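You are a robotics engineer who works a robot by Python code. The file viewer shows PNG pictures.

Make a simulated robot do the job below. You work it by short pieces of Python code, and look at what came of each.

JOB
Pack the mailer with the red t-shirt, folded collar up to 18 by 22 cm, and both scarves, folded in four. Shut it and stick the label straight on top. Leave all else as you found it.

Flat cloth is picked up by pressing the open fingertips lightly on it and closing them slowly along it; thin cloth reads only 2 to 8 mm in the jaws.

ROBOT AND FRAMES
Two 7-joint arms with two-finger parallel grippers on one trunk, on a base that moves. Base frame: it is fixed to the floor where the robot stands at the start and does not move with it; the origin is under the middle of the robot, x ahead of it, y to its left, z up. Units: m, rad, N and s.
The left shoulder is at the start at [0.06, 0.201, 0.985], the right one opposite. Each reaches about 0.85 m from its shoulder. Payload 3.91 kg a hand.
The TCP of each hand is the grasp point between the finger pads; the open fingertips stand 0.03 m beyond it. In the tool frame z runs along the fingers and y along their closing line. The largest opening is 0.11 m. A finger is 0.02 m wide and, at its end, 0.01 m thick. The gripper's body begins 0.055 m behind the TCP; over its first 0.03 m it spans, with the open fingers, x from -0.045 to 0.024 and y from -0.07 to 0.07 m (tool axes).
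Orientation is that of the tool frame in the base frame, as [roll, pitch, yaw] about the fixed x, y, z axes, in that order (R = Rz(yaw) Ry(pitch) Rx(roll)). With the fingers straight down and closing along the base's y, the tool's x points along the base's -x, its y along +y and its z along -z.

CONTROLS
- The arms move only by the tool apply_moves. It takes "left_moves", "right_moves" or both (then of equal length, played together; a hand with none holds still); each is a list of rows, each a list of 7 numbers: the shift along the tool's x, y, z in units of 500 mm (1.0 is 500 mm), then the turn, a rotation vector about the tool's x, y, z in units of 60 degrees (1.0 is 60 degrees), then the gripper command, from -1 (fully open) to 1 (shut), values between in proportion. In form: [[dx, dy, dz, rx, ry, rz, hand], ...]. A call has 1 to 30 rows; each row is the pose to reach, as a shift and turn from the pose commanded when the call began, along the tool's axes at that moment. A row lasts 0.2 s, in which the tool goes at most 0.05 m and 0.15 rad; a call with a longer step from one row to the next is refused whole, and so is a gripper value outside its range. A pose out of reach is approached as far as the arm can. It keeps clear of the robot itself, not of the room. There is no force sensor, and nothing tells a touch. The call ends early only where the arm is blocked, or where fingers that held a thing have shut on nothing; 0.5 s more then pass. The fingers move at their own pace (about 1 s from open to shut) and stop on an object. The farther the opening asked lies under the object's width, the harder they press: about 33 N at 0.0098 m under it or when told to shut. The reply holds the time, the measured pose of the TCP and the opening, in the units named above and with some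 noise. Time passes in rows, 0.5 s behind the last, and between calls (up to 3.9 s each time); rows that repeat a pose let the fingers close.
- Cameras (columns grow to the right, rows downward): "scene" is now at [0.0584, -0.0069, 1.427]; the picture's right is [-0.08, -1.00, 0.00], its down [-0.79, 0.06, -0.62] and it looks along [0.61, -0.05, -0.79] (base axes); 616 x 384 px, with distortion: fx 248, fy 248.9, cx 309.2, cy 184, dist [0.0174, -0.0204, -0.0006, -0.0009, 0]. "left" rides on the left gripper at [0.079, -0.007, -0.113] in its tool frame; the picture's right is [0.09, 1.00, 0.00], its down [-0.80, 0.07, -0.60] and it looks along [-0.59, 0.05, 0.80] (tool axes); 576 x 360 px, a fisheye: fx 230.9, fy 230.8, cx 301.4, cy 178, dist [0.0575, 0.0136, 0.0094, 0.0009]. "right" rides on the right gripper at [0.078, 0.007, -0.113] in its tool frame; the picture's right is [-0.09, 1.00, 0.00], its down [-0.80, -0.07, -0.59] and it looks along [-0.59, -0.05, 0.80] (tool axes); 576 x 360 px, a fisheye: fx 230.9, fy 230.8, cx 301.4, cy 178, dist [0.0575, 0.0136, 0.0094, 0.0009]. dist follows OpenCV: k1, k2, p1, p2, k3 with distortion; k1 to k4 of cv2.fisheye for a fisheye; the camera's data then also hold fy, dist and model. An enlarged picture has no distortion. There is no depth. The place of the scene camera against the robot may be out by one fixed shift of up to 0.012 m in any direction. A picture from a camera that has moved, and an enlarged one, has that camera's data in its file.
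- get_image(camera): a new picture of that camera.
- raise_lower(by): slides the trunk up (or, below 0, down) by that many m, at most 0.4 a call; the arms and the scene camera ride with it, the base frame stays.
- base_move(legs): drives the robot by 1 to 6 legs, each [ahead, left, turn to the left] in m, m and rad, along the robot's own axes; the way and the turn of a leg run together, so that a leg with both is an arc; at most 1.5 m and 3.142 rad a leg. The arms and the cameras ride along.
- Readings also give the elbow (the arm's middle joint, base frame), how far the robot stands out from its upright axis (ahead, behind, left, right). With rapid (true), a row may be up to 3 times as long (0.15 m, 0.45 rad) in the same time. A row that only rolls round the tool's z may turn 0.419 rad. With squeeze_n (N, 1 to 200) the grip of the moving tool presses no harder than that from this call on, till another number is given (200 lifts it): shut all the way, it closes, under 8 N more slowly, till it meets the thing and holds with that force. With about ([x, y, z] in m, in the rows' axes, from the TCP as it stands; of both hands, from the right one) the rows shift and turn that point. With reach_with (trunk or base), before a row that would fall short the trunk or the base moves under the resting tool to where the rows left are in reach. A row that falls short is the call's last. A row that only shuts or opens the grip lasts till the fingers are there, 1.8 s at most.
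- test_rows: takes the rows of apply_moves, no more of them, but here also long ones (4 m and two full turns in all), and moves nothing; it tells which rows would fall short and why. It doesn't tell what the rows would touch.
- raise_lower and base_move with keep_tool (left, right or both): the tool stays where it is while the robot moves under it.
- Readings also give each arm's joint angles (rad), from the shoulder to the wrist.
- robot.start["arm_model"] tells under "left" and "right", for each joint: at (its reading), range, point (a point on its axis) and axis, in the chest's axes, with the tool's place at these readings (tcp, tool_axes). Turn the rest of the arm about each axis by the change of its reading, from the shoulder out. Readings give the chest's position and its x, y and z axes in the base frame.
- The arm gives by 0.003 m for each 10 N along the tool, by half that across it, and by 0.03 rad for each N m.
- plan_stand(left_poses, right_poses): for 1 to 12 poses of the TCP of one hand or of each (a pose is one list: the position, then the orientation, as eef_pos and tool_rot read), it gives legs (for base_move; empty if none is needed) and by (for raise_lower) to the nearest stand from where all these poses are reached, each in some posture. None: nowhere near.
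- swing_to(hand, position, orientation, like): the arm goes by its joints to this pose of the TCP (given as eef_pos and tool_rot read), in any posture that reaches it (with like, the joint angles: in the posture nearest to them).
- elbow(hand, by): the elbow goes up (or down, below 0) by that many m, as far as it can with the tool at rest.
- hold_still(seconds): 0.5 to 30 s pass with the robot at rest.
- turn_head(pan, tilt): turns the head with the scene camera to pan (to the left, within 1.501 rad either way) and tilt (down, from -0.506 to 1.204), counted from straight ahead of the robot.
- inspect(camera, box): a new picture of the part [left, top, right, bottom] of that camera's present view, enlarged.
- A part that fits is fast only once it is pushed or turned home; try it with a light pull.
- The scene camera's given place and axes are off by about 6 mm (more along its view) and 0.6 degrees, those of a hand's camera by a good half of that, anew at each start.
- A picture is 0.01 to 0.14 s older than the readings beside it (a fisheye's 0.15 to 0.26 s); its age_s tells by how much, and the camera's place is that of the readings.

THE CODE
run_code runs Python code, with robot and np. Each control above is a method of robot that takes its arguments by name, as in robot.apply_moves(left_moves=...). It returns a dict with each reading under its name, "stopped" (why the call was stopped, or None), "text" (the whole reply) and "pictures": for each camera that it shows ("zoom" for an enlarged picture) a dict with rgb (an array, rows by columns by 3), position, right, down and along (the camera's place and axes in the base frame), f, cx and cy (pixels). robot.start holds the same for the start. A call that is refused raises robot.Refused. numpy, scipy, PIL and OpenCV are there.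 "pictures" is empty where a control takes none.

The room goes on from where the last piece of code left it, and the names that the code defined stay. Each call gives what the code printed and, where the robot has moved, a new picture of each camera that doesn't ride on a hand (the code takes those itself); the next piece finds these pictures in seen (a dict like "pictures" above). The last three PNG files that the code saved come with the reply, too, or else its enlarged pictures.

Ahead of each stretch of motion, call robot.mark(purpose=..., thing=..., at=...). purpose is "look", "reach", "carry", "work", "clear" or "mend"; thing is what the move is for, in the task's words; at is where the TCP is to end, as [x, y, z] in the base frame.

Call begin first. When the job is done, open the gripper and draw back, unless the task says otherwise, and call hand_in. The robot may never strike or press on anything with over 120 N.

Request:
begin()

```text
The code runs in /workdir/runs/start0.
time_s: 0.0
left_eef_pos: [0.4563, 0.1563, 0.958]
left_tool_rot: [-3.142, -0.002, 3.142]
left_grip_width: 0.11
left_joint angles: [-0.255, 0.421, 0.003, 1.676, -0.372, 1.164, 0.424]
left_elbow: [0.193, 0.275, 1.287]
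right_eef_pos: [0.4048, -0.1865, 1.0339]
right_tool_rot: [-3.142, 0.0, -3.141]
right_grip_width: 0.11
right_joint angles: [-0.199, 0.183, 0.103, 1.709, -0.36, 1.37, 0.394]
right_elbow: [0.121, -0.304, 1.301]
trunk travel left (down, up): [-0.429, 0.161]
robot x, y, heading: [-0.0022, -0.0, 0.001]
stands out: [0.51, 0.29, 0.34, 0.38]
chest position: [0.0016, -0.0001, 0.9849]
chest axes: [[1.0, 0.0, -0.0016], [0.0, 1.0, 0.0001], [0.0016, -0.0001, 1.0]]
head pan, tilt: [-0.079, 0.906]
at 0 s; pictures: scene
```

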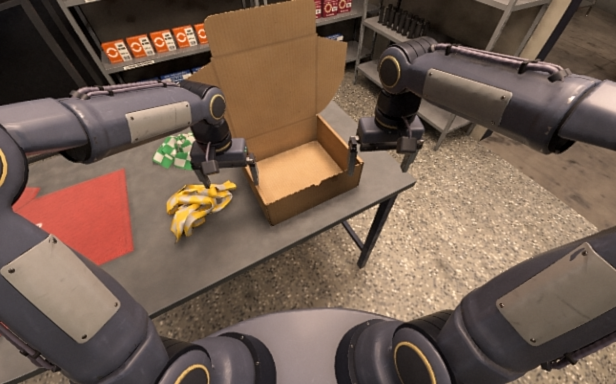

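```python
from PIL import Image
import cv2, json
print(robot.start.keys())
print(robot.start['arm_model'])
def save(p,name,scale=1):
    im=Image.fromarray(np.asarray(p['rgb']).astype(np.uint8))
    if scale!=1: im=im.resize((int(im.width*scale),int(im.height*scale)),Image.LANCZOS)
    im.save(name)
for c in ['left','right','scene']:
    r=robot.get_image(camera=c)
    p=r['pictures'][c]
    print(c,{k:v for k,v in p.items() if k!='rgb'})
    save(p,c+'.png',2)
```

```text
dict_keys(['stopped', 'text', 'time_s', 'left_eef_pos', 'left_tool_rot', 'left_grip_width', 'left_joint angles', 'left_elbow', 'right_eef_pos', 'right_tool_rot', 'right_grip_width', 'right_joint angles', 'right_elbow', 'trunk travel left (down, up)', 'robot x, y, heading', 'stands out', 'chest position', 'chest axes', 'head pan, tilt', 'pictures', 'arm_model'])
{'left': {'at': [-0.25447, 0.41993, 0.00314, 1.67482, -0.37088, 1.16501, 0.42481], 'range': [[-2.25147, 2.25147], [-1.46608, 2.05949], [-2.56563, 2.56563], [0.03491, 2.6529], [-2.86234, 2.86234], [-2.00713, 2.00713], [-3.00197, 3.00197]], 'point': [[0.0586, 0.1463, -0.1509], [0.0584, 0.2015, 0.0003], [0.0982, 0.2235, 0.0909], [0.1912, 0.2748, 0.3023], [0.2749, 0.2369, 0.2631], [0.4526, 0.1565, 0.1798], [0.4528, 0.1565, 0.1098]], 'axis': [[-0.0015, 0.343, 0.9393], [0.2523, 0.9091, -0.3315], [-0.3931, -0.2168, -0.8936], [0.2551, 0.908, -0.3325], [-0.8378, 0.3792, 0.3927], [0.4127, 0.9109, 0.0009], [-0.0024, 0.0001, 1.0]], 'slides': [False, False, False, False, False, False, False], 'tcp': [0.4531, 0.1565, -0.0252], 'tool_axes': [[-1.0, 0.0005, -0.0024], [0.0005, 1.0, -0.0001], [0.0024, -0.0001, -1.0]]}, 'right': {'at': [-0.19932, 0.18361, 0.10228, 1.7085, -0.36006, 1.37096, 0.39462], 'range': [[-2.25147, 2.25147], [-1.46608, 2.05949], [-2.56563,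 2.56563], [0.03491, 2.6529], [-2.86234, 2.86234], [-2.00713, 2.00713], [-3.00197, 3.00197]], 'point': [[0.0586, -0.1461, -0.1508], [0.0584, -0.2013, 0.0003], [0.0764, -0.232, 0.0953], [0.1184, -0.3037, 0.3168], [0.2088, -0.2661, 0.2972], [0.4008, -0.1862, 0.2556], [0.401, -0.1862, 0.1856]], 'axis': [[0.0015, 0.3428, -0.9394], [-0.1985, 0.9208, 0.3357], [0.1775, -0.3031, 0.9363], [-0.296, 0.8909, 0.3445], [0.9053, 0.3766, -0.1963], [-0.3843, 0.9232, -0.001], [0.0025, 0.0, -1.0]], 'slides': [False, False, False, False, False, False, False], 'tcp': [0.4013, -0.1862, 0.0506], 'tool_axes': [[-1.0, 0.0002, -0.0025], [0.0002, 1.0, 0.0], [0.0025, 0.0, -1.0]]}}
left {'position': array([0.3785, 0.1487, 1.071 ]), 'right': array([-0.0872,  0.9962, -0.    ]), 'down': array([0.802 , 0.0703, 0.5932]), 'along': array([ 0.5909,  0.0517, -0.805 ]), 'f': 230.9, 'cx': 301.4, 'cy': 178.0, 'fy': 230.8, 'dist': array([0.0575, 0.0136, 0.0094, 0.0009]), 'model': 'fisheye', 'age_s': 0.186}
right {'position': array([ 0.3256, -0.1812,  1.1461]), 'right': array([ 8.870e-02,  9.961e-01, -1.000e-04]), 'down': array([ 0.8019, -0.0713,  0.5933]), 'along': array([ 0.5908, -0.0527, -0.8051]), 'f': 230.9, 'cx': 301.4, 'cy': 178.0, 'fy': 230.8, 'dist': array([0.0575, 0.0136, 0.0094, 0.0009]), 'model': 'fisheye', 'age_s': 0.174}
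scene {'position': array([ 0.0584, -0.0069,  1.427 ]), 'right': array([-0.0786, -0.9969,  0.    ]), 'down': array([-0.785 ,  0.0619, -0.6164]), 'along': array([ 0.6145, -0.0485, -0.7874]), 'f': 248.0, 'cx': 309.2, 'cy': 184.0, 'fy': 248.9, 'dist': array([ 0.0174, -0.0204, -0.0006, -0.0009,  0.    ]), 'model': 'radial', 'age_s': 0.022}
at 0 s; pictures: left.png, right.png, scene.png
```

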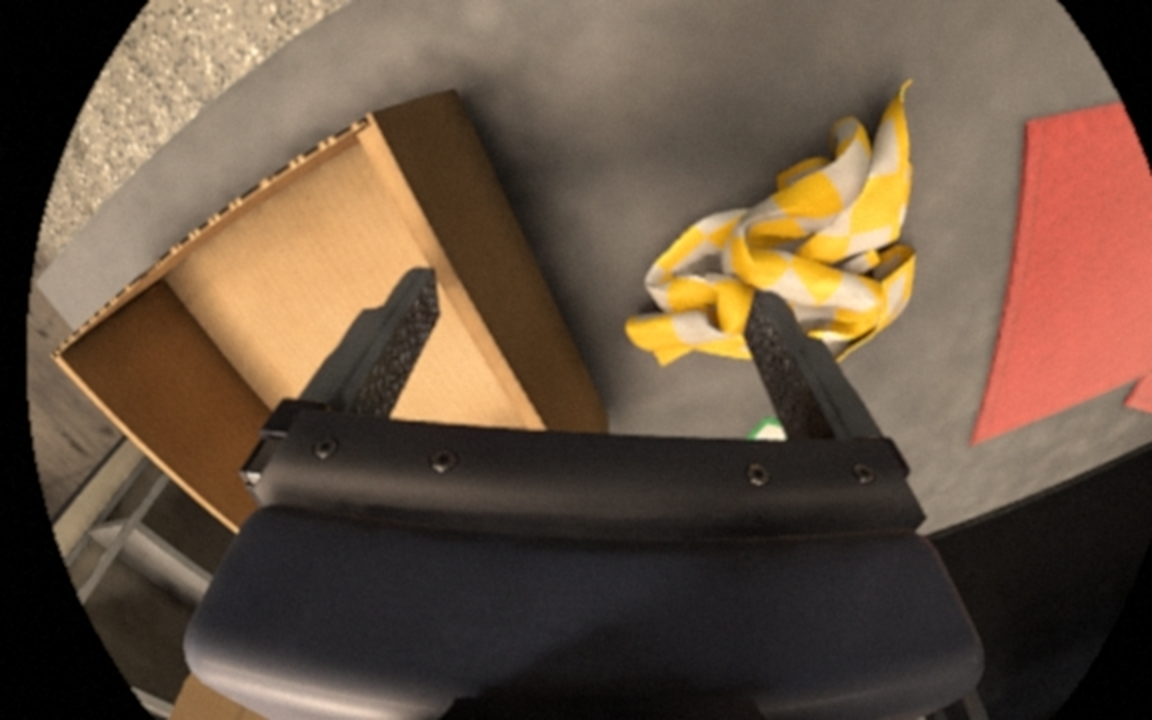

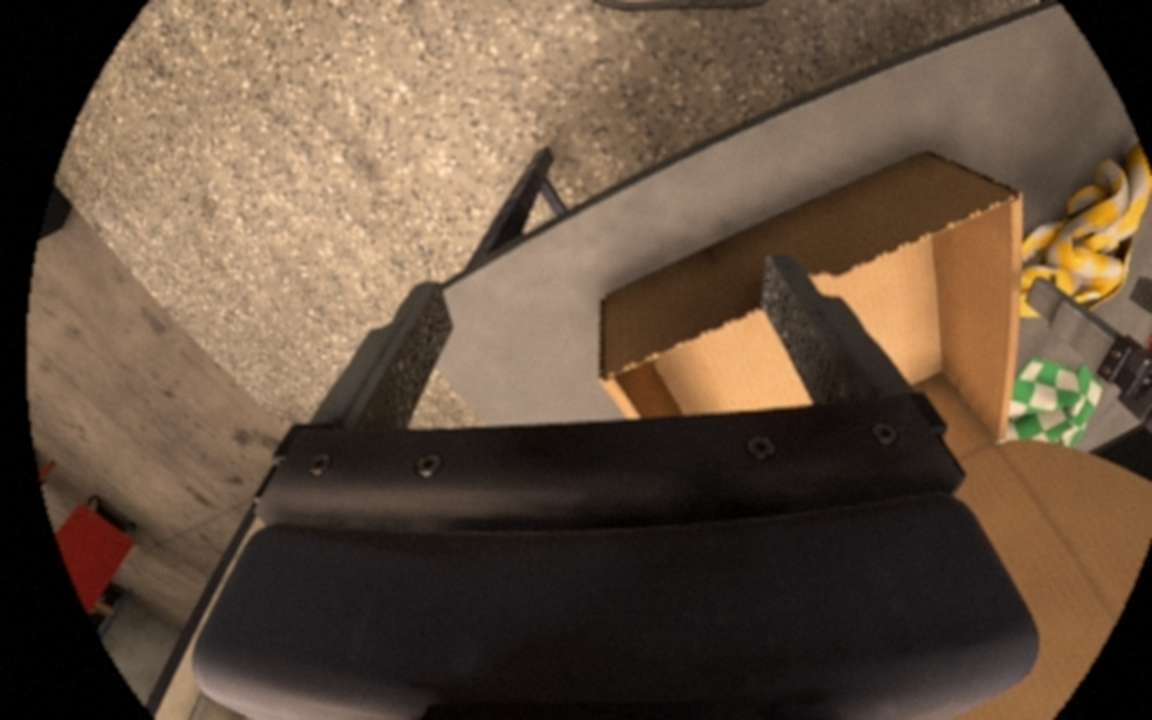

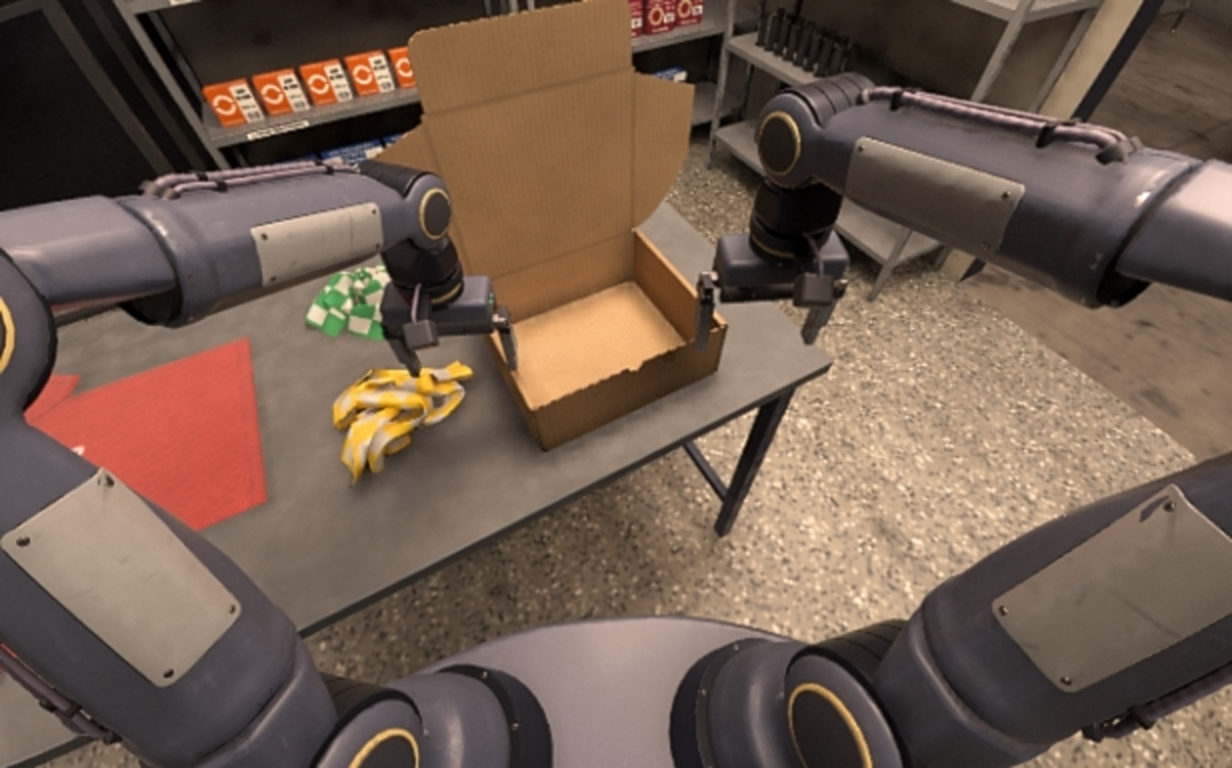

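```python
def show(r,key,name,scale=1):
    save(r['pictures'][key],name,scale)
r=robot.inspect(camera='scene',box=[180,0,400,240]); show(r,'zoom','z1.png'); print({k:v for k,v in r['pictures']['zoom'].items() if k!='rgb'}, r['pictures']['zoom']['rgb'].shape)
P={}
P['s0']=robot.get_image(camera='scene')['pictures']['scene']
P['l0']=robot.get_image(camera='left')['pictures']['left']
P['r0']=robot.get_image(camera='right')['pictures']['right']
P['z0']=r['pictures']['zoom']
robot.mark(purpose='look',thing='t-shirt, scarves and label',at=[0.4563,0.1563,0.958])
r=robot.turn_head(pan=0.85,tilt=0.85)
print(r['text'])
P['s1']=robot.get_image(camera='scene')['pictures']['scene']
save(P['s1'],'s1.png',2)
```

```text
{'position': array([ 0.0584, -0.0069,  1.427 ]), 'right': array([-0.0786, -0.9969,  0.    ]), 'down': array([-0.785 ,  0.0619, -0.6164]), 'along': array([ 0.6145, -0.0485, -0.7874]), 'f': 400.3, 'cx': 338.5, 'cy': 294.9, 'age_s': 0.022} (385, 616, 3)
time_s: 1.6
left_eef_pos: [0.4563, 0.1563, 0.9584]
left_tool_rot: [-3.142, -0.002, 3.142]
left_grip_width: 0.11
left_joint angles: [-0.255, 0.421, 0.003, 1.674, -0.37, 1.168, 0.424]
left_elbow: [0.193, 0.275, 1.287]
right_eef_pos: [0.4048, -0.1864, 1.0343]
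right_tool_rot: [-3.142, -0.002, -3.141]
right_grip_width: 0.11
right_joint angles: [-0.199, 0.185, 0.103, 1.707, -0.36, 1.374, 0.394]
right_elbow: [0.121, -0.304, 1.301]
trunk travel left (down, up): [-0.429, 0.161]
robot x, y, heading: [-0.0022, -0.0, 0.001]
stands out: [0.51, 0.29, 0.34, 0.38]
chest position: [0.0016, -0.0001, 0.9849]
chest axes: [[1.0, 0.0, -0.0016], [0.0, 1.0, 0.0001], [0.0016, -0.0001, 1.0]]
head pan, tilt: [0.85, 0.848]
at 2 s; pictures: scene, z1.png, s1.png
```

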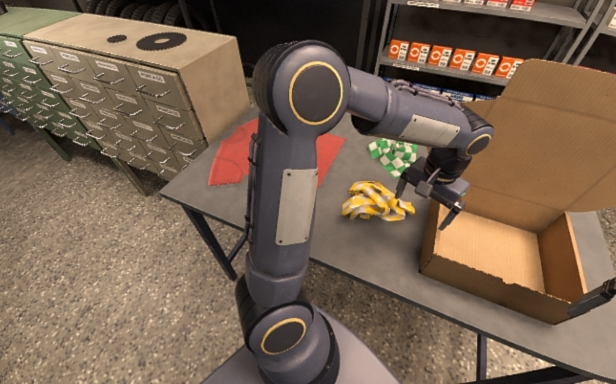

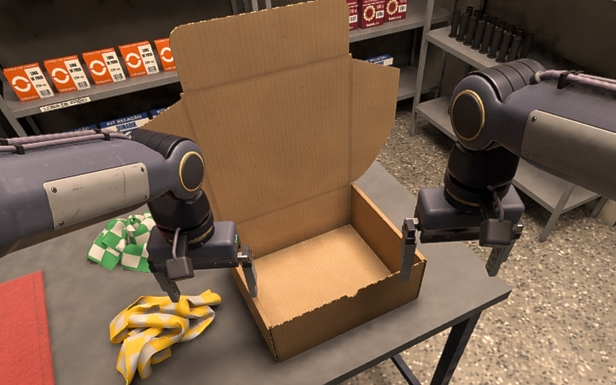

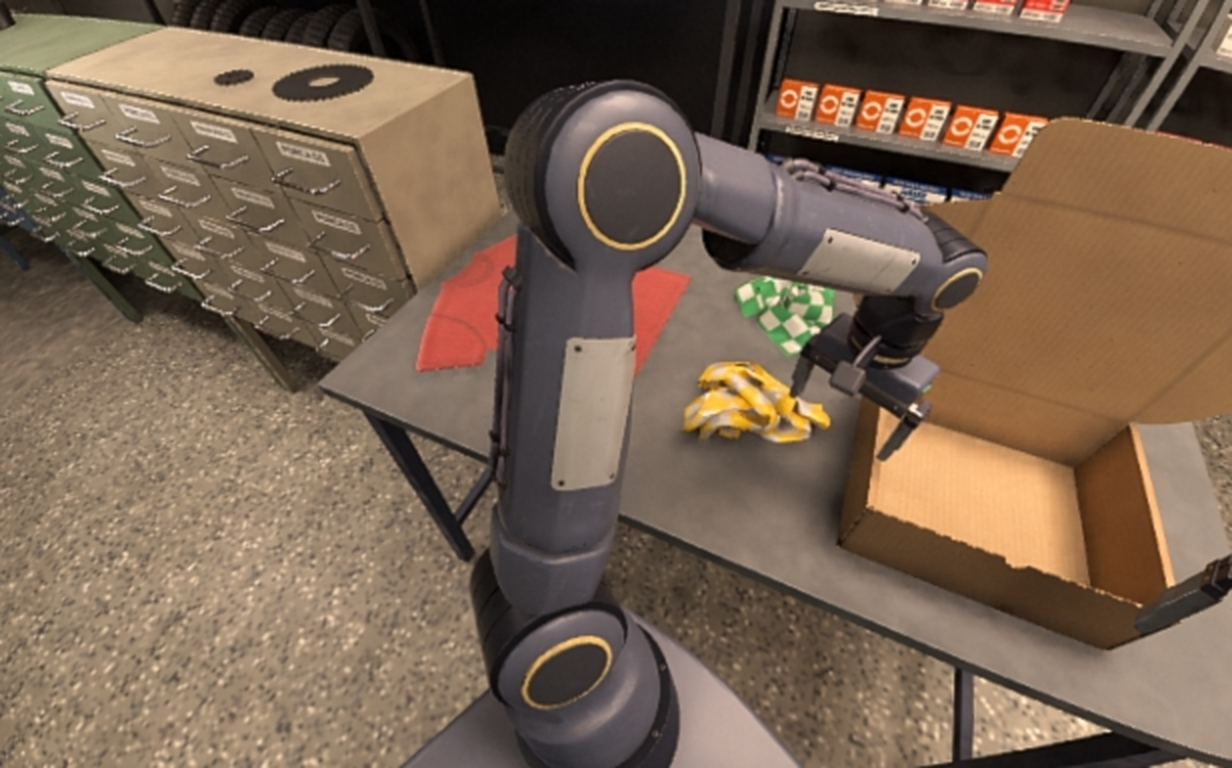

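```python
lib = r'''
import numpy as np, cv2
from PIL import Image, ImageDraw
from scipy.spatial.transform import Rotation as Rot
def Kmat(p):
    return np.array([[p['f'],0,p['cx']],[0,p.get('fy',p['f']),p['cy']],[0,0,1.]])
def Rcam(p):
    return np.stack([p['right'],p['down'],p['along']],1)
def ray(p,uv):
    uv=np.asarray(uv,float).reshape(-1,1,2)
    K=Kmat(p); m=p.get('model')
    if m=='fisheye': n=cv2.fisheye.undistortPoints(uv,K,np.asarray(p['dist'],float))
    elif m=='radial': n=cv2.undistortPoints(uv,K,np.asarray(p['dist'],float))
    else: n=cv2.undistortPoints(uv,K,None)
    n=n.reshape(-1,2); d=np.c_[n,np.ones(len(n))]@Rcam(p).T
    return d/np.linalg.norm(d,axis=1,keepdims=True)
def onz(p,uv,z):
    d=ray(p,uv); o=np.asarray(p['position']); t=(z-o[2])/d[:,2]
    X=o+d*t[:,None]
    return X if np.ndim(uv)>1 else X[0]
def proj(p,X):
    X=np.asarray(X,float); sh=X.shape[:-1]
    c=(X.reshape(-1,3)-p['position'])@Rcam(p)
    m=p.get('model'); fx=p['f']; fy=p.get('fy',fx)
    if m=='fisheye':
        r=np.hypot(c[:,0],c[:,1])+1e-12; th=np.arctan2(r,c[:,2]); k=p['dist']
        td=th*(1+k[0]*th**2+k[1]*th**4+k[2]*th**6+k[3]*th**8)
        x=c[:,0]/r*td; y=c[:,1]/r*td; bad=th>1.5
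    else:
        z=np.where(c[:,2]>1e-3,c[:,2],1e-3); x=c[:,0]/z; y=c[:,1]/z; bad=c[:,2]<=1e-3
        if m=='radial':
            k1,k2,p1,p2,k3=p['dist']; r2=x*x+y*y; bad=bad|(r2>2.6)
            s=1+k1*r2+k2*r2**2+k3*r2**3
            x,y=x*s+2*p1*x*y+p2*(r2+2*x*x), y*s+p1*(r2+2*y*y)+2*p2*x*y
    u=np.stack([fx*x+p['cx'],fy*y+p['cy']],-1); u[bad]=-1e4
    return u.reshape(sh+(2,))
def tri(*obs):
    A=np.zeros((3,3)); b=np.zeros(3); L=[]
    for p,uv in obs:
        d=ray(p,uv)[0]; M=np.eye(3)-np.outer(d,d); A+=M; b+=M@p['position']; L.append((M,p['position']))
    X=np.linalg.solve(A,b)
    return X,[round(float(np.linalg.norm(M@(X-o))),4) for M,o in L]
def save(p,name,scale=1):
    a=p['rgb'] if isinstance(p,dict) else p
    im=Image.fromarray(np.asarray(a).astype(np.uint8))
    if scale!=1: im=im.resize((int(im.width*scale),int(im.height*scale)),Image.LANCZOS)
    im.save(name)
'''
open('lib.py','w').write(lib); exec(lib)
np.set_printoptions(precision=4,suppress=True,linewidth=160)
s0,l0,r0,s1,z0=P['s0'],P['l0'],P['r0'],P['s1'],P['z0']
h=lambda u,v:(u/2-0.25,v/2-0.25)
print('box FL bottom',tri((s0,h(545,450)),(l0,h(456,91)),(r0,h(930,152)),(s1,h(838,543))))
print('box FL top',tri((s0,h(533,411)),(l0,h(371,115)),(r0,h(1020,194)),(s1,h(866,507))))
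print('box FR bottom',tri((s0,h(717,371)),(r0,h(603,300)),(s1,h(1110,648))))
print('box FR top',tri((s0,h(727,323)),(r0,h(602,377)),(l0,h(55,355))))
print('shirt corner near',tri((s0,h(267,501)),(l0,h(1028,121))))
print('shirt corner far',tri((s0,h(248,338)),(l0,h(973,444)),(s1,h(689,278))))
print('yellow tip',tri((s0,h(354,484)),(l0,h(910,81))))
```

```text
box FL bottom (array([0.399 , 0.0711, 0.8161]), [0.0029, 0.0019, 0.006, 0.0042])
box FL top (array([0.3983, 0.0724, 0.9162]), [0.0013, 0.0004, 0.0046, 0.0035])
box FR bottom (array([ 0.5086, -0.1939,  0.8301]), [0.0018, 0.0061, 0.0061])
box FR top (array([ 0.5206, -0.1974,  0.9147]), [0.0051, 0.0071, 0.0021])
shirt corner near (array([0.358 , 0.4289, 0.8066]), [0.0021, 0.0021])
shirt corner far (array([0.6592, 0.57  , 0.802 ]), [0.0021, 0.0015, 0.0023])
yellow tip (array([0.3613, 0.3089, 0.8329]), [0.0008, 0.0008])
at 2 s; pictures: none, as the robot has not moved
```

```python
ZT=0.81
print('s0 edge',onz(s0,[h(303,630),h(560,500),h(829,365),h(667,203)],ZT))
print('s1 edge',onz(s1,[h(319,384),h(620,513),h(950,655),h(1230,775),h(510,212),h(1192,424)],ZT))
print('r0 edge',onz(r0,[h(445,288),h(700,152),h(1040,8)],ZT))
lib2=r'''
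def ortho(p,x0,x1,y0,y1,z,res=0.001,F=None,grid=0.1,name=None):
    # picture: up = +x, left = +y in frame F (origin o, yaw a)
    xs=np.arange(x1,x0,-res); ys=np.arange(y1,y0,-res)
    X,Y=np.meshgrid(xs,ys,indexing='ij')
    W=np.stack([X,Y,np.full_like(X,z)],-1)
    if F is not None: W=F(W)
    u=proj(p,W).astype(np.float32)
    im=cv2.remap(np.asarray(p['rgb']).astype(np.uint8),u[...,0],u[...,1],cv2.INTER_CUBIC)
    I=Image.fromarray(im)
    if grid:
        d=ImageDraw.Draw(I,'RGBA')
        for x in np.arange(np.ceil(x0/grid)*grid,x1,grid):
            r=(x1-x)/res; d.line([(0,r),(I.width,r)],fill=(0,255,255,70)); d.text((2,r-11),'%.2f'%x,fill=(0,255,255,255))
        for y in np.arange(np.ceil(y0/grid)*grid,y1,grid):
            c=(y1-y)/res; d.line([(c,0),(c,I.height)],fill=(0,255,255,70)); d.text((c+2,2),'%.2f'%y,fill=(0,255,255,255))
    if name: I.save(name)
    return np.array(I)
'''
open('lib2.py','w').write(lib2); exec(lib2)
ortho(s0,-0.1,1.3,-0.5,1.4,ZT,0.0016,name='o0.png'); ortho(s1,-0.1,1.3,-0.5,1.4,ZT,0.0016,name='o1.png');
```

```text
s0 edge [[ 0.1989  0.3356  0.81  ]
 [ 0.329   0.049   0.81  ]
 [ 0.5206 -0.3777  0.81  ]
 [ 0.9764 -0.1822  0.81  ]]
s1 edge [[ 0.0054  0.7747  0.81  ]
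 [ 0.2249  0.2866  0.81  ]
 [ 0.3897 -0.0803  0.81  ]
 [ 0.4989 -0.3604  0.81  ]
 [ 0.519   1.0034  0.81  ]
 [ 0.9809 -0.1913  0.81  ]]
r0 edge [[ 0.4888 -0.3299  0.81  ]
 [ 0.3969 -0.118   0.81  ]
 [ 0.2719  0.1589  0.81  ]]
at 2 s; pictures: o0.png, o1.png
```

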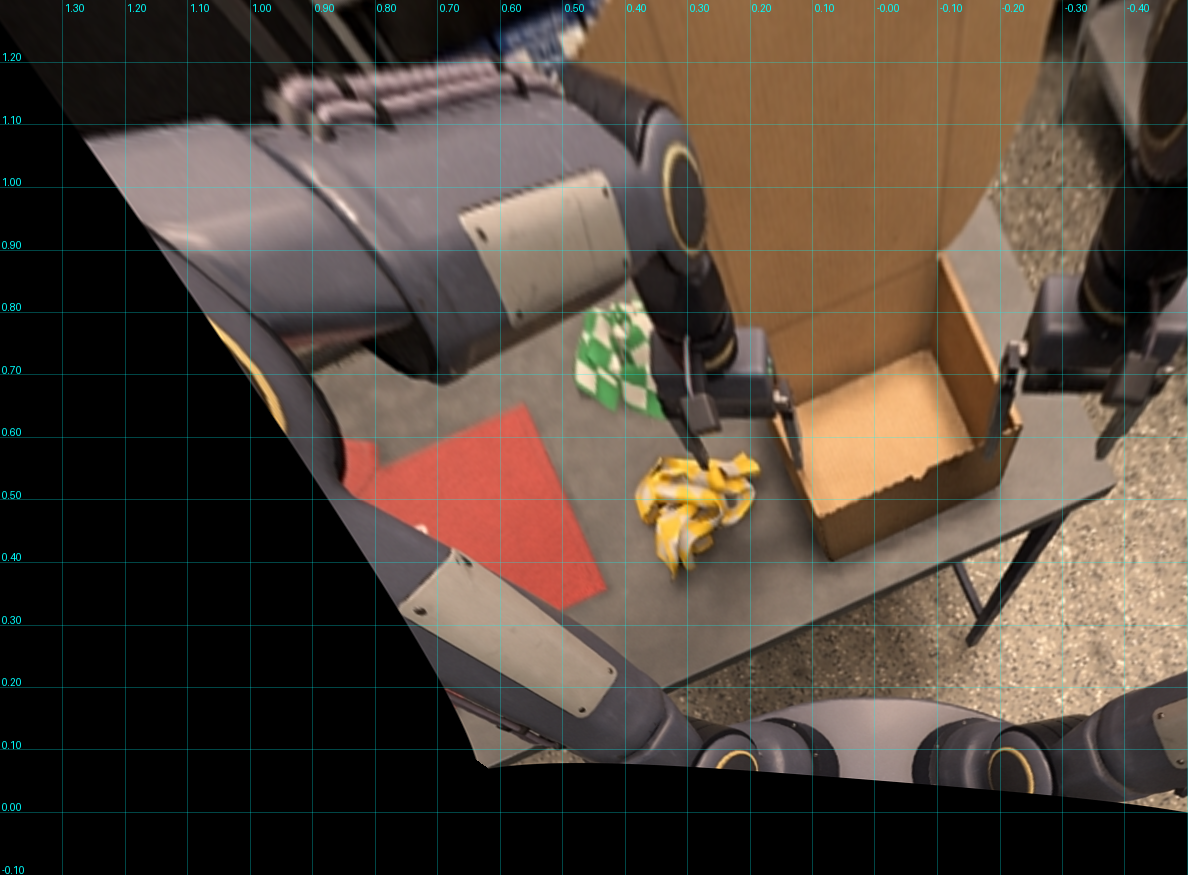

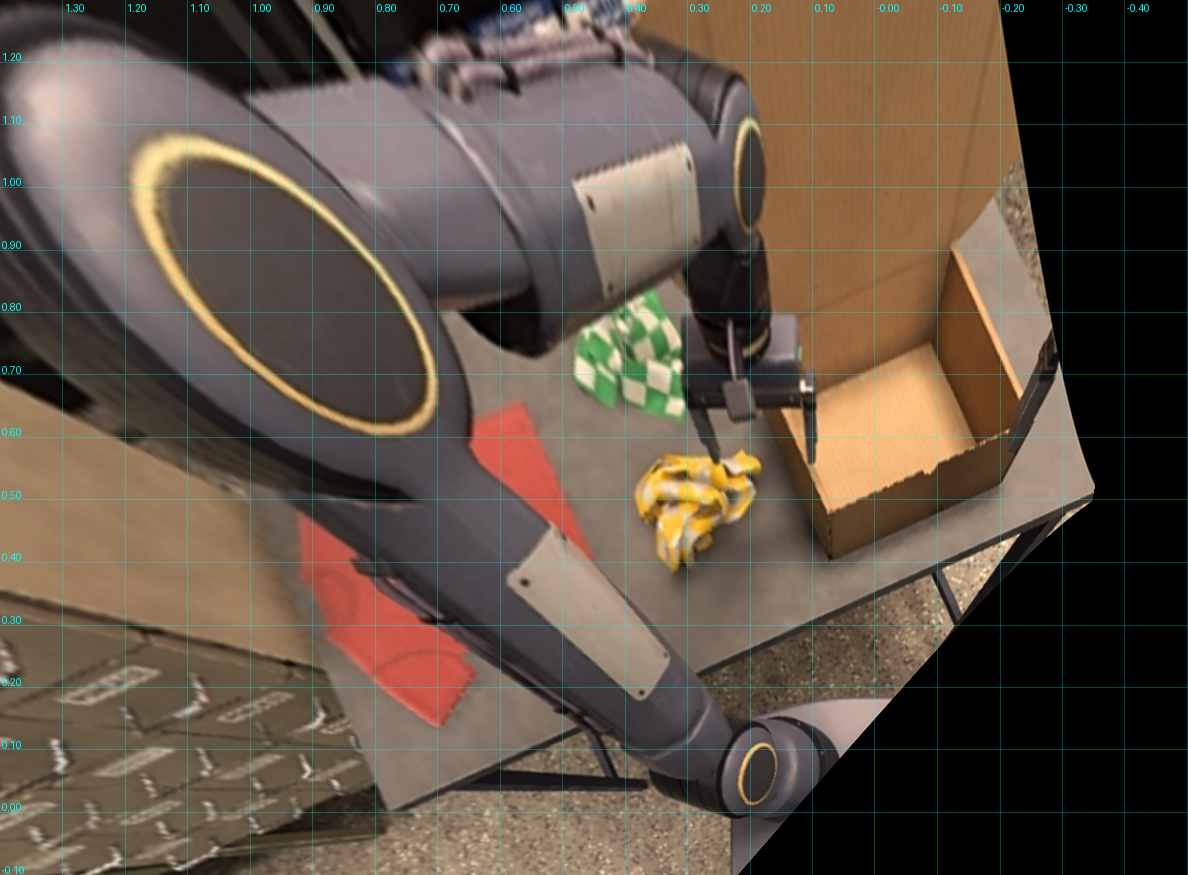

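```python
lib3=r'''
YAW=0.42
RT=Rot.from_euler('z',YAW).as_matrix()
def T2B(X): return np.asarray(X,float)@RT.T
def B2T(X): return np.asarray(X,float)@RT
def Rrpy(r): return Rot.from_euler('xyz',r).as_matrix()
LAST={}
CMD={}
GRIP={'left':-1.0,'right':-1.0}
def upd(r,sync=False):
    LAST.update({k:v for k,v in r.items() if k not in('pictures',)})
    if sync:
        for s in('left','right'):
            CMD[s]=(np.array(r[s+'_eef_pos'],float),Rrpy(r[s+'_tool_rot']))
    return r
def brief(r=None):
    r=r or LAST
    print('t',r['time_s'],'stopped',r.get('stopped'))
    for s in('left','right'):
        R=RT.T@Rrpy(r[s+'_tool_rot'])
        print(s,'T',B2T(r[s+'_eef_pos']),'w',r[s+'_grip_width'],'z',R[:,2].round(2),'y',R[:,1].round(2),'elb',B2T(r[s+'_elbow']).round(2),'q',np.round(r[s+'_joint angles'],2))
    b=r['robot x, y, heading']; print('base T',B2T([b[0],b[1],0])[:2],'head',round(b[2]-YAW,4),'chest z',r['chest position'][2])
def g_of(w): return float(np.clip(1-2*w/0.11,-1,1))
def leg_to(u,v,hd=0.0):
    b=LAST['robot x, y, heading']; tgt=T2B([u,v,0])[:2]; th=YAW+hd-b[2]
    c,s=np.cos(b[2]),np.sin(b[2]); D=np.array([[c,s],[-s,c]])@(tgt-np.array(b[:2]))
    if abs(th)>1e-6:
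        V=np.array([[np.sin(th),-(1-np.cos(th))],[1-np.cos(th),np.sin(th)]])/th; D=np.linalg.solve(V,D)
    return [float(D[0]),float(D[1]),float(th)]
R0=np.array([[-1,0,0],[0,1,0],[0,0,-1.]])
def ori(yaw=0,fwd=0,side=0):
    # tool orientation in table frame: fingers down, closing along v; turned by yaw (deg) about the vertical,
    # then fingertips leaned forward (+u) by fwd and to the left (+v) by side
    return Rot.from_euler('x',side,degrees=True).as_matrix()@Rot.from_euler('y',-fwd,degrees=True).as_matrix()@Rot.from_euler('z',yaw,degrees=True).as_matrix()@R0
def cur(s):
    p,R=CMD[s]; return B2T(p),RT.T@R
def rows_of(s,poses):
    p0,Rc=CMD[s]; out=[]
    for p,R,g in poses:
        d=Rc.T@(T2B(p)-p0); rv=Rot.from_matrix(Rc.T@RT@R).as_rotvec()
        out.append([float(a) for a in list(d/0.5)+list(rv/np.radians(60))]+[float(g)])
    return out
def play(left=None,right=None,**kw):
    # lists of (pos, R, grip) in the table frame, one per row
    n=max(len(left or []),len(right or [])); r=None
    seq={s:(list(x)+[x[-1]]*(n-len(x))) for s,x in(('left',left),('right',right)) if x}
    nch=int(np.ceil(n/30)); sz=int(np.ceil(n/nch))
    for i in range(0,n,sz):
        a={s+'_moves':rows_of(s,x[i:i+sz]) for s,x in seq.items()}
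        r=robot.apply_moves(**a,**kw); upd(r)
        for s,x in seq.items():
            p,R,g=x[min(i+sz,n)-1]; CMD[s]=(T2B(p),RT@R); GRIP[s]=g
        if r.get('stopped'):
            print('STOPPED:',r['stopped']); print(r['text']); upd(r,True); break
    return r
def test(left=None,right=None):
    n=max(len(left or []),len(right or [])); a={}
    for s,x in(('left',left),('right',right)):
        if x:
            x=list(x)+[x[-1]]*(n-len(x))
            idx=np.unique(np.linspace(0,n-1,min(n,30)).round().astype(int))
            a[s+'_moves']=rows_of(s,[x[i] for i in idx])
    r=robot.test_rows(**a); print(r['text']); return r
def slerp(Ra,Rb,t): return Ra@Rot.from_rotvec(t*Rot.from_matrix(Ra.T@Rb).as_rotvec()).as_matrix()
def path(start,wps,step=0.04,rstep=0.13,n=None,smooth=0.03):
    # start, wps: (pos,R,grip); polyline with rounded corners, sampled into rows
    pts=[start]+list(wps); P_=[];R_=[];G_=[];L=[0]
    for a,b in zip(pts[:-1],pts[1:]):
        l=max(np.linalg.norm(np.array(b[0])-a[0])/step,np.linalg.norm(Rot.from_matrix(a[1].T@b[1]).as_rotvec())/rstep,1e-3)
        L.append(L[-1]+l)
    N=n or max(1,int(np.ceil(L[-1])))
    def at(s):
        s=min(max(s,0),L[-1]); i=min(np.searchsorted(L,s,side='right')-1,len(pts)-2); t=(s-L[i])/(L[i+1]-L[i]); a,b=pts[i],pts[i+1]
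        return np.array(a[0])*(1-t)+np.array(b[0])*t,slerp(a[1],b[1],t),a[2]*(1-t)+b[2]*t
    out=[]
    for k in range(1,N+1):
        s=L[-1]*k/N; p,R,g=at(s); w=min(smooth/step,s,L[-1]-s)
        if w>1e-6: p=np.mean([at(s+w*e)[0] for e in np.linspace(-1,1,9)],0)
        out.append((p,R,g))
    return out
def now(s): p,R=cur(s); return (p,R,GRIP[s])
def both(lw,rw,**k):
    n=max(len(path(now('left'),lw,**k)),len(path(now('right'),rw,**k)))
    return path(now('left'),lw,n=n,**k),path(now('right'),rw,n=n,**k)
def mark(purpose,thing,p): robot.mark(purpose=purpose,thing=thing,at=[float(a) for a in T2B(p)])
def pic(c): return robot.get_image(camera=c)['pictures'][c]
def zoom(c,box): return robot.inspect(camera=c,box=[int(b) for b in box])['pictures']['zoom']
def top(p,u0,u1,v0,v1,z=None,res=0.001,name='top.png',grid=0.05):
    return ortho(p,u0,u1,v0,v1,ZT if z is None else z,res,F=T2B,grid=grid,name=name)
def onT(p,uv,z=None): return B2T(onz(p,uv,ZT if z is None else z))
def projT(p,X): return proj(p,T2B(X))
'''
open('lib3.py','w').write(lib3); exec(lib3)
upd(r,True); brief()
print('cab foot',onT(s1,h(293,388),0.0), onT(s1,h(138,320),0.0),'table leg foot',onT(s1,h(468,558),0.0),onT(s0,h(722,533),0.0))
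for z in (0.9,1.0,1.1): print(z,onT(s1,[h(358,141),h(472,73),h(46,74)],z))
print(leg_to(0.05,0.42))
```

```text
t 1.6 stopped None
left T [ 0.4804 -0.0433  0.9584] w 0.11 z [-0.  0. -1.] y [0.41 0.91 0.  ] elb [0.29 0.17 1.29] q [-0.26  0.42  0.    1.67 -0.37  1.17  0.42]
right T [ 0.2936 -0.3353  1.0343] w 0.11 z [-0.  0. -1.] y [0.41 0.91 0.  ] elb [-0.01 -0.33  1.3 ] q [-0.2   0.18  0.1   1.71 -0.36  1.37  0.39]
base T [-0.002   0.0009] head -0.419 chest z 0.9849
cab foot [0.6105 1.6322 0.    ] [0.6028 2.5277 0.    ] table leg foot [0.3625 0.6683 0.    ] [ 0.3583 -0.5384  0.    ]
0.9 [[0.874  1.1048 0.9   ]
 [1.3546 1.1232 0.9   ]
 [0.8528 2.4248 0.9   ]]
1.0 [[0.7204 0.9063 1.    ]
 [1.1107 0.9213 1.    ]
 [0.7031 1.9782 1.    ]]
1.1 [[0.5668 0.7079 1.1   ]
 [0.8667 0.7194 1.1   ]
 [0.5535 1.5317 1.1   ]]
[-0.03655639628621222, 0.4238492427219049, 0.419]
at 2 s; pictures: none, as the robot has not moved
```

```python
mark('reach','red t-shirt',[0.50,0.58,0.958])
r=upd(robot.base_move(legs=[leg_to(0.05,0.42)]),True); brief()
mark('look','red t-shirt',[0.50,0.58,0.958])
r=upd(robot.turn_head(pan=0.0,tilt=0.88),True)
P['s2']=pic('scene'); save(P['s2'],'s2.png',2)
P['l2']=pic('left'); save(P['l2'],'l2.png',2)
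P['r2']=pic('right'); save(P['r2'],'r2.png',2)
```

```text
t 4.3 stopped None
left T [0.5085 0.5759 0.9584] w 0.11 z [-0.  0. -1.] y [-0.  1.  0.] elb [0.25 0.69 1.29] q [-0.26  0.42  0.    1.67 -0.37  1.17  0.42]
right T [0.4576 0.2331 1.0341] w 0.11 z [-0.  0. -1.] y [-0.  1.  0.] elb [0.17 0.12 1.3 ] q [-0.2   0.18  0.1   1.71 -0.36  1.37  0.39]
base T [0.0538 0.4193] head -0.001 chest z 0.9849
at 6 s; pictures: scene, s2.png, l2.png, r2.png
```

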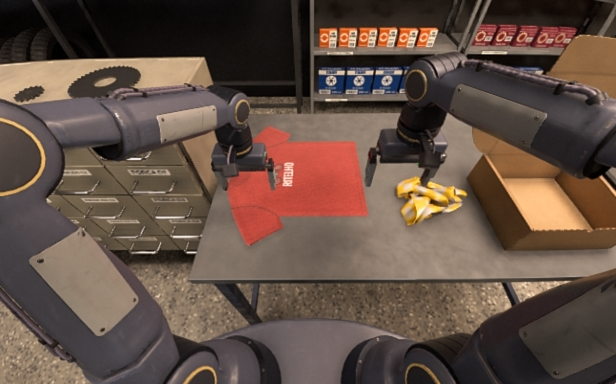

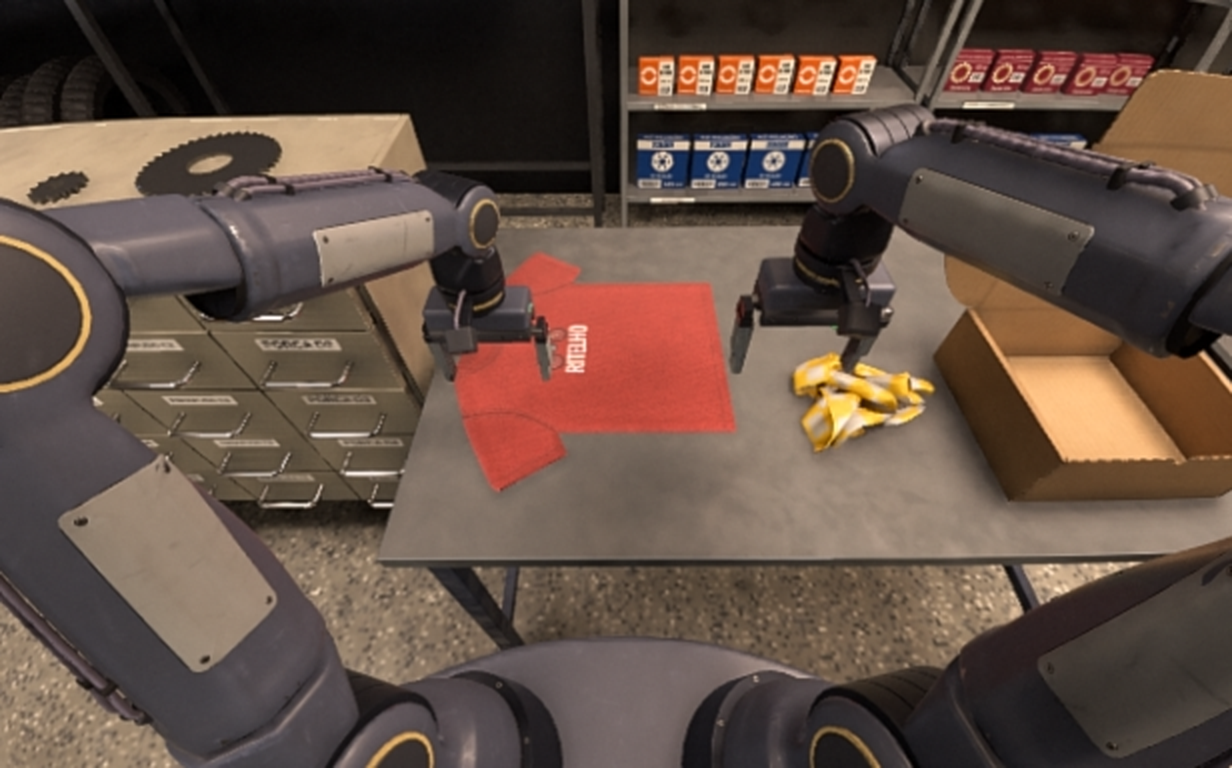

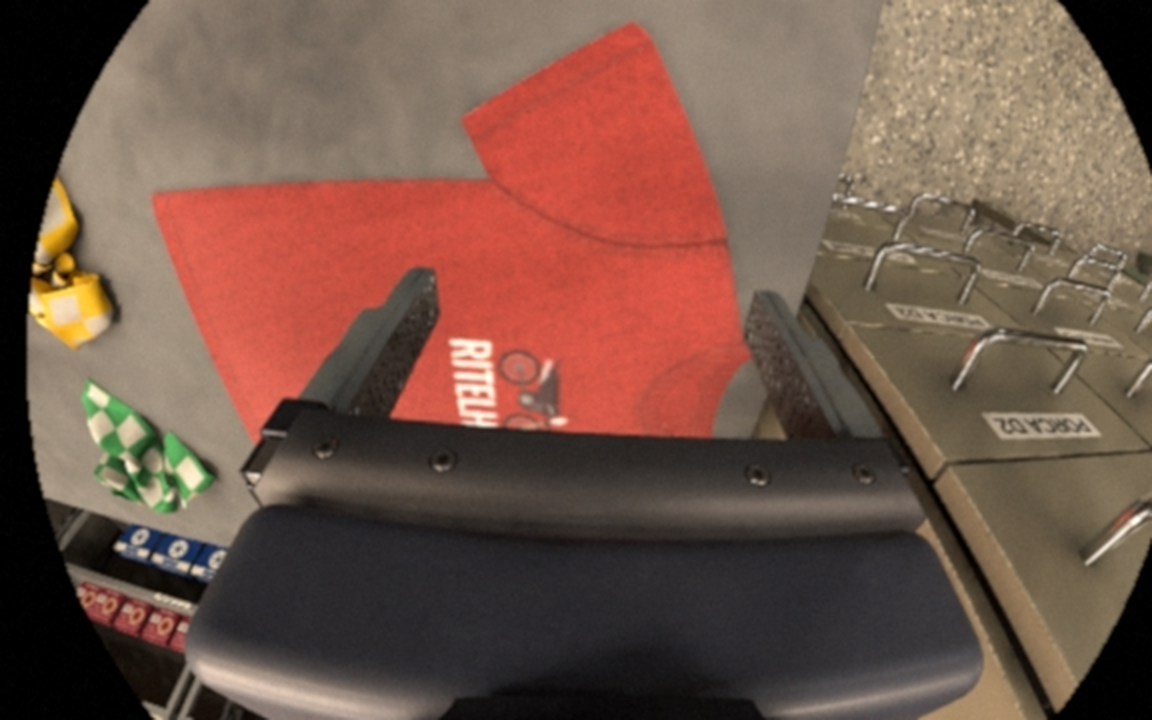

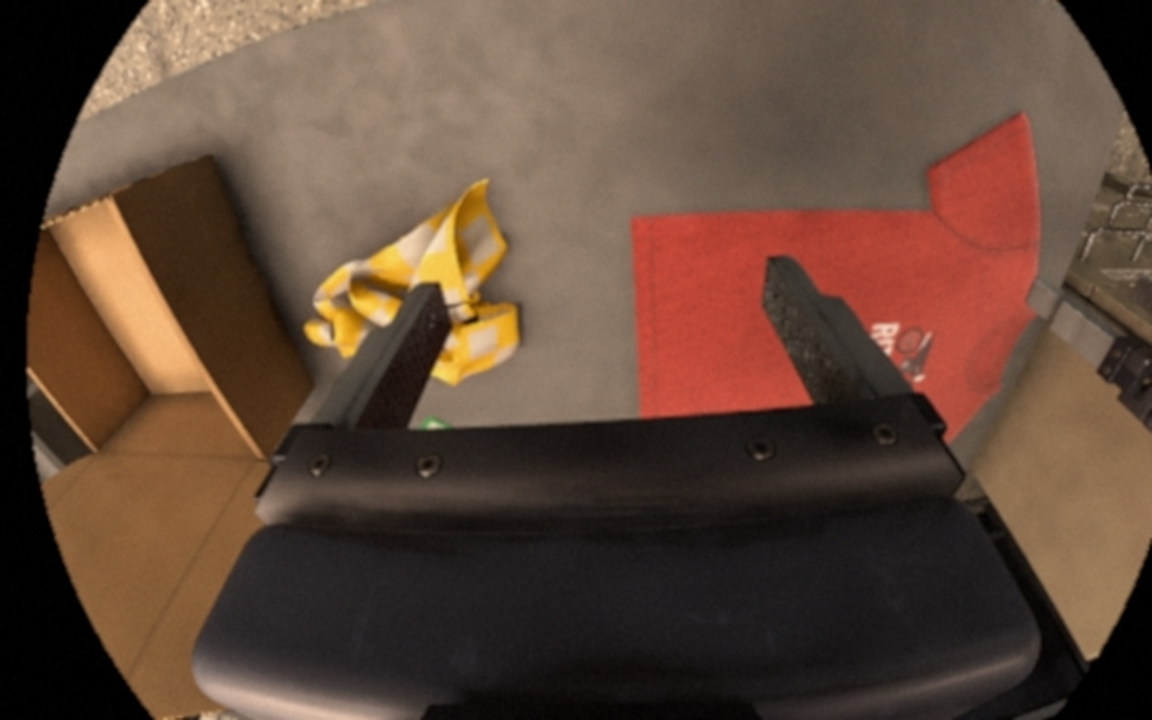

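```python
s2,l2,r2=P['s2'],P['l2'],P['r2']
def triT(*o):
    X,e=tri(*o); return B2T(X),e
print('hem near',triT((s2,h(735,432)),(l2,h(154,194)),(r2,h(632,217))))
print('sleeve out',triT((s2,h(500,491)),(l2,h(636,22)),(r2,h(1025,112))))
print('sleeve in',triT((s2,h(565,454)),(l2,h(462,119)),(r2,h(927,170))))
print('hem near lr',triT((l2,h(154,194)),(r2,h(632,217))))
print('sleeve out lr',triT((l2,h(636,22)),(r2,h(1025,112))))
print('sleeve in lr',triT((l2,h(462,119)),(r2,h(927,170))))
z=zoom('scene',[195,110,385,255]); P['z2']=z
top(z,0.3,1.05,0.1,0.8,res=0.0008,name='t1.png');
top(l2,0.3,1.05,0.1,0.8,res=0.0008,name='t2.png');
top(s2,0.25,1.1,-0.6,0.8,res=0.0012,name='t3.png');
```

```text
hem near (array([0.5021, 0.2513, 0.8094]), [0.0024, 0.0037, 0.006])
sleeve out (array([0.4085, 0.5816, 0.8139]), [0.0025, 0.0033, 0.0038])
sleeve in (array([0.4646, 0.4955, 0.8116]), [0.0022, 0.0026, 0.0043])
hem near lr (array([0.5014, 0.251 , 0.8079]), [0.0048, 0.0048])
sleeve out lr (array([0.408 , 0.5841, 0.8115]), [0.0031, 0.0031])
sleeve in lr (array([0.464 , 0.4948, 0.8101]), [0.0033, 0.0033])
at 6 s; pictures: t1.png, t2.png, t3.png
```

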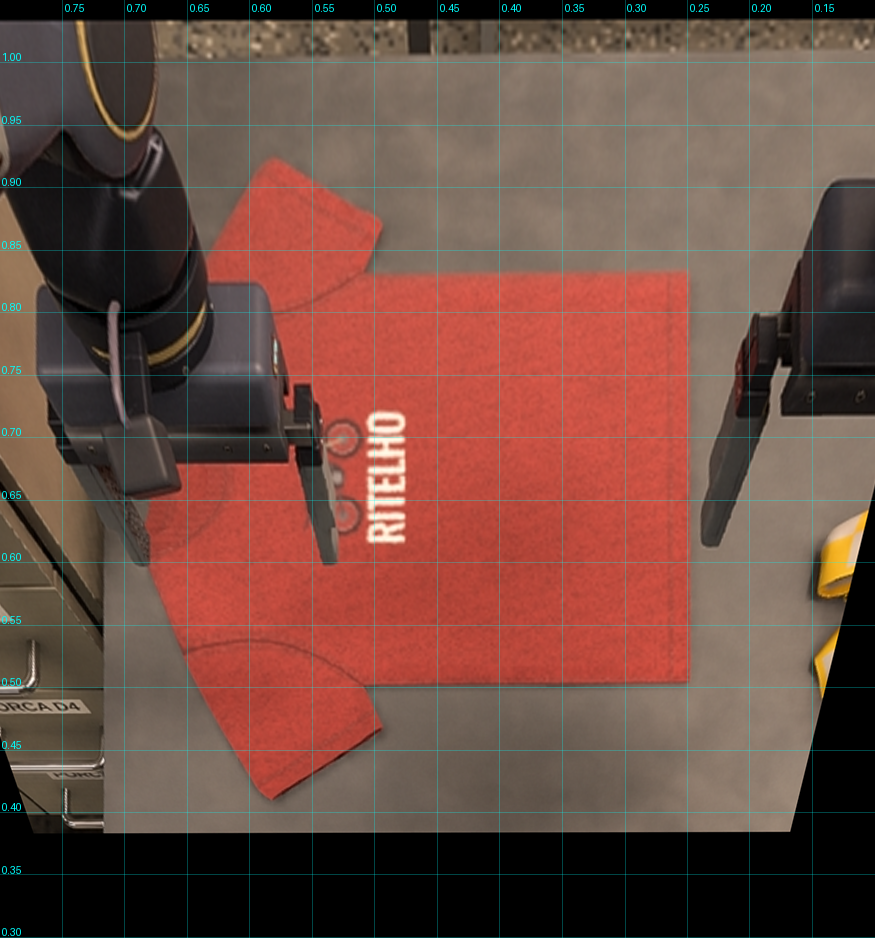

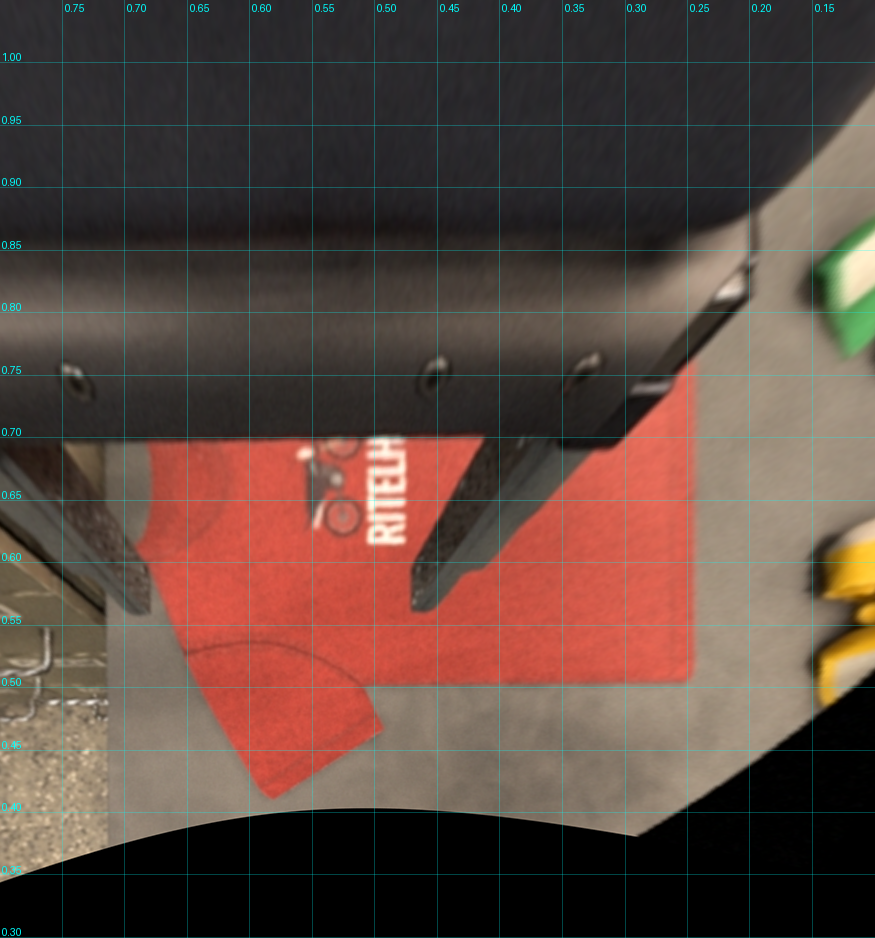

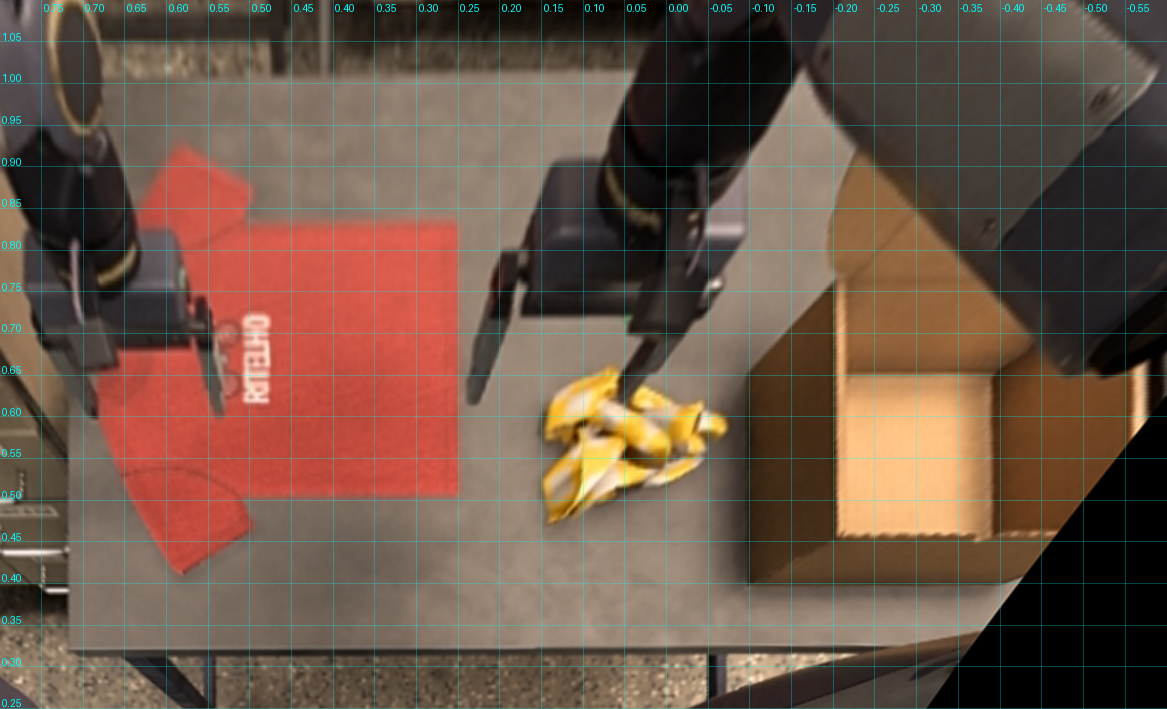

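```python
print('cab top back right',triT((s2,h(410,114)),(s1,h(472,73))))
print('saw',triT((s2,h(209,163)),(s1,h(324,82))))
for z_ in (1.06,1.08,1.10,1.12): print(z_,onT(s1,h(358,141),z_), onT(s2,h(410,114),z_))
print('front-right edge pts', triT((l2,h(1040,440)),(s2,h(300,360))))
for z_ in (0.25,0.3,0.4): print('base rim',z_,onT(s2,[h(400,682),h(500,647),h(600,638),h(700,645),h(830,680)],z_))
lib4=r'''
AM=robot.start['arm_model']
def fk(s,q):
    m=AM[s]; T=np.eye(4); pts=[]; axs=[]
    for i in range(7):
        p=np.array(m['point'][i]); a=np.array(m['axis'][i]); a=a/np.linalg.norm(a)
        pts.append(T[:3,:3]@p+T[:3,3]); axs.append(T[:3,:3]@a)
        R=Rot.from_rotvec(a*(q[i]-m['at'][i])).as_matrix(); E=np.eye(4); E[:3,:3]=R; E[:3,3]=p-R@p; T=T@E
    tcp=T[:3,:3]@np.array(m['tcp'])+T[:3,3]; Rt=T[:3,:3]@np.array(m['tool_axes']).T
    C=np.array(LAST['chest axes']).T; o=np.array(LAST['chest position'])
    f=lambda X:B2T(np.array(X)@C.T+o)
    return f(tcp),RT.T@C@Rt,f(pts)
'''
open('lib4.py','w').write(lib4); exec(lib4)
print(fk('left',LAST['left_joint angles']))
L=[(np.array([0.757,0.645,0.90]),ori(90),0),(np.array([0.757,0.645,0.84]),ori(90),0)]
Rr=[(np.array([0.757,0.275,0.90]),ori(-90),0),(np.array([0.757,0.275,0.84]),ori(-90),0)]
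test(L,Rr);
save(zoom('scene',[150,40,290,220]),'z.png',2)
```

```text
cab top back right (array([0.8892, 0.7378, 1.0912]), [0.0003, 0.0003])
saw (array([0.7504, 0.9737, 1.0868]), [0.0015, 0.0015])
1.06 [0.6282 0.7873 1.06  ] [0.9617 0.7674 1.06  ]
1.08 [0.5975 0.7476 1.08  ] [0.9157 0.7486 1.08  ]
1.1 [0.5668 0.7079 1.1   ] [0.8698 0.7298 1.1   ]
1.12 [0.5361 0.6682 1.12  ] [0.8238 0.711  1.12  ]
front-right edge pts (array([0.5637, 0.8535, 0.9211]), [0.0134, 0.0134])
base rim 0.25 [[ 0.2655  0.8629  0.25  ]
 [ 0.3288  0.6703  0.25  ]
 [ 0.3459  0.4605  0.25  ]
 [ 0.333   0.2491  0.25  ]
 [ 0.27   -0.0087  0.25  ]]
base rim 0.3 [[0.259  0.8441 0.3   ]
 [0.3196 0.6597 0.3   ]
 [0.336  0.4587 0.3   ]
 [0.3237 0.2563 0.3   ]
 [0.2634 0.0095 0.3   ]]
base rim 0.4 [[0.2461 0.8065 0.4   ]
 [0.3013 0.6385 0.4   ]
 [0.3162 0.4553 0.4   ]
 [0.305  0.2708 0.4   ]
 [0.25   0.0458 0.4   ]]
(array([0.5064, 0.5767, 0.9589]), array([[-1.    ,  0.    , -0.0023],
       [ 0.    ,  1.    ,  0.0006],
       [ 0.0023,  0.0006, -1.    ]]), array([[0.1121, 0.5662, 0.8339],
       [0.1121, 0.6214, 0.9851],
       [0.1521, 0.6433, 1.0756],
       [0.2456, 0.6946, 1.2868],
       [0.3292, 0.6568, 1.2475],
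       [0.5069, 0.5766, 1.1639],
       [0.5067, 0.5766, 1.0939]]))
left hand would fall short: row 1 (row 1: joint 4 at its end (1 is at the shoulder); short by 0.005 m and 0.017 rad; another posture of the arm reaches the last pose; with reach_with the robot looks for a place from which the rows are in reach)
right hand would fall short: row 1 (row 1: joint 4 at its end (1 is at the shoulder); short by 0.007 m and 0.035 rad; another posture of the arm reaches the last pose; with reach_with the robot looks for a place from which the rows are in reach)
at 6 s; pictures: scene, z.png
```

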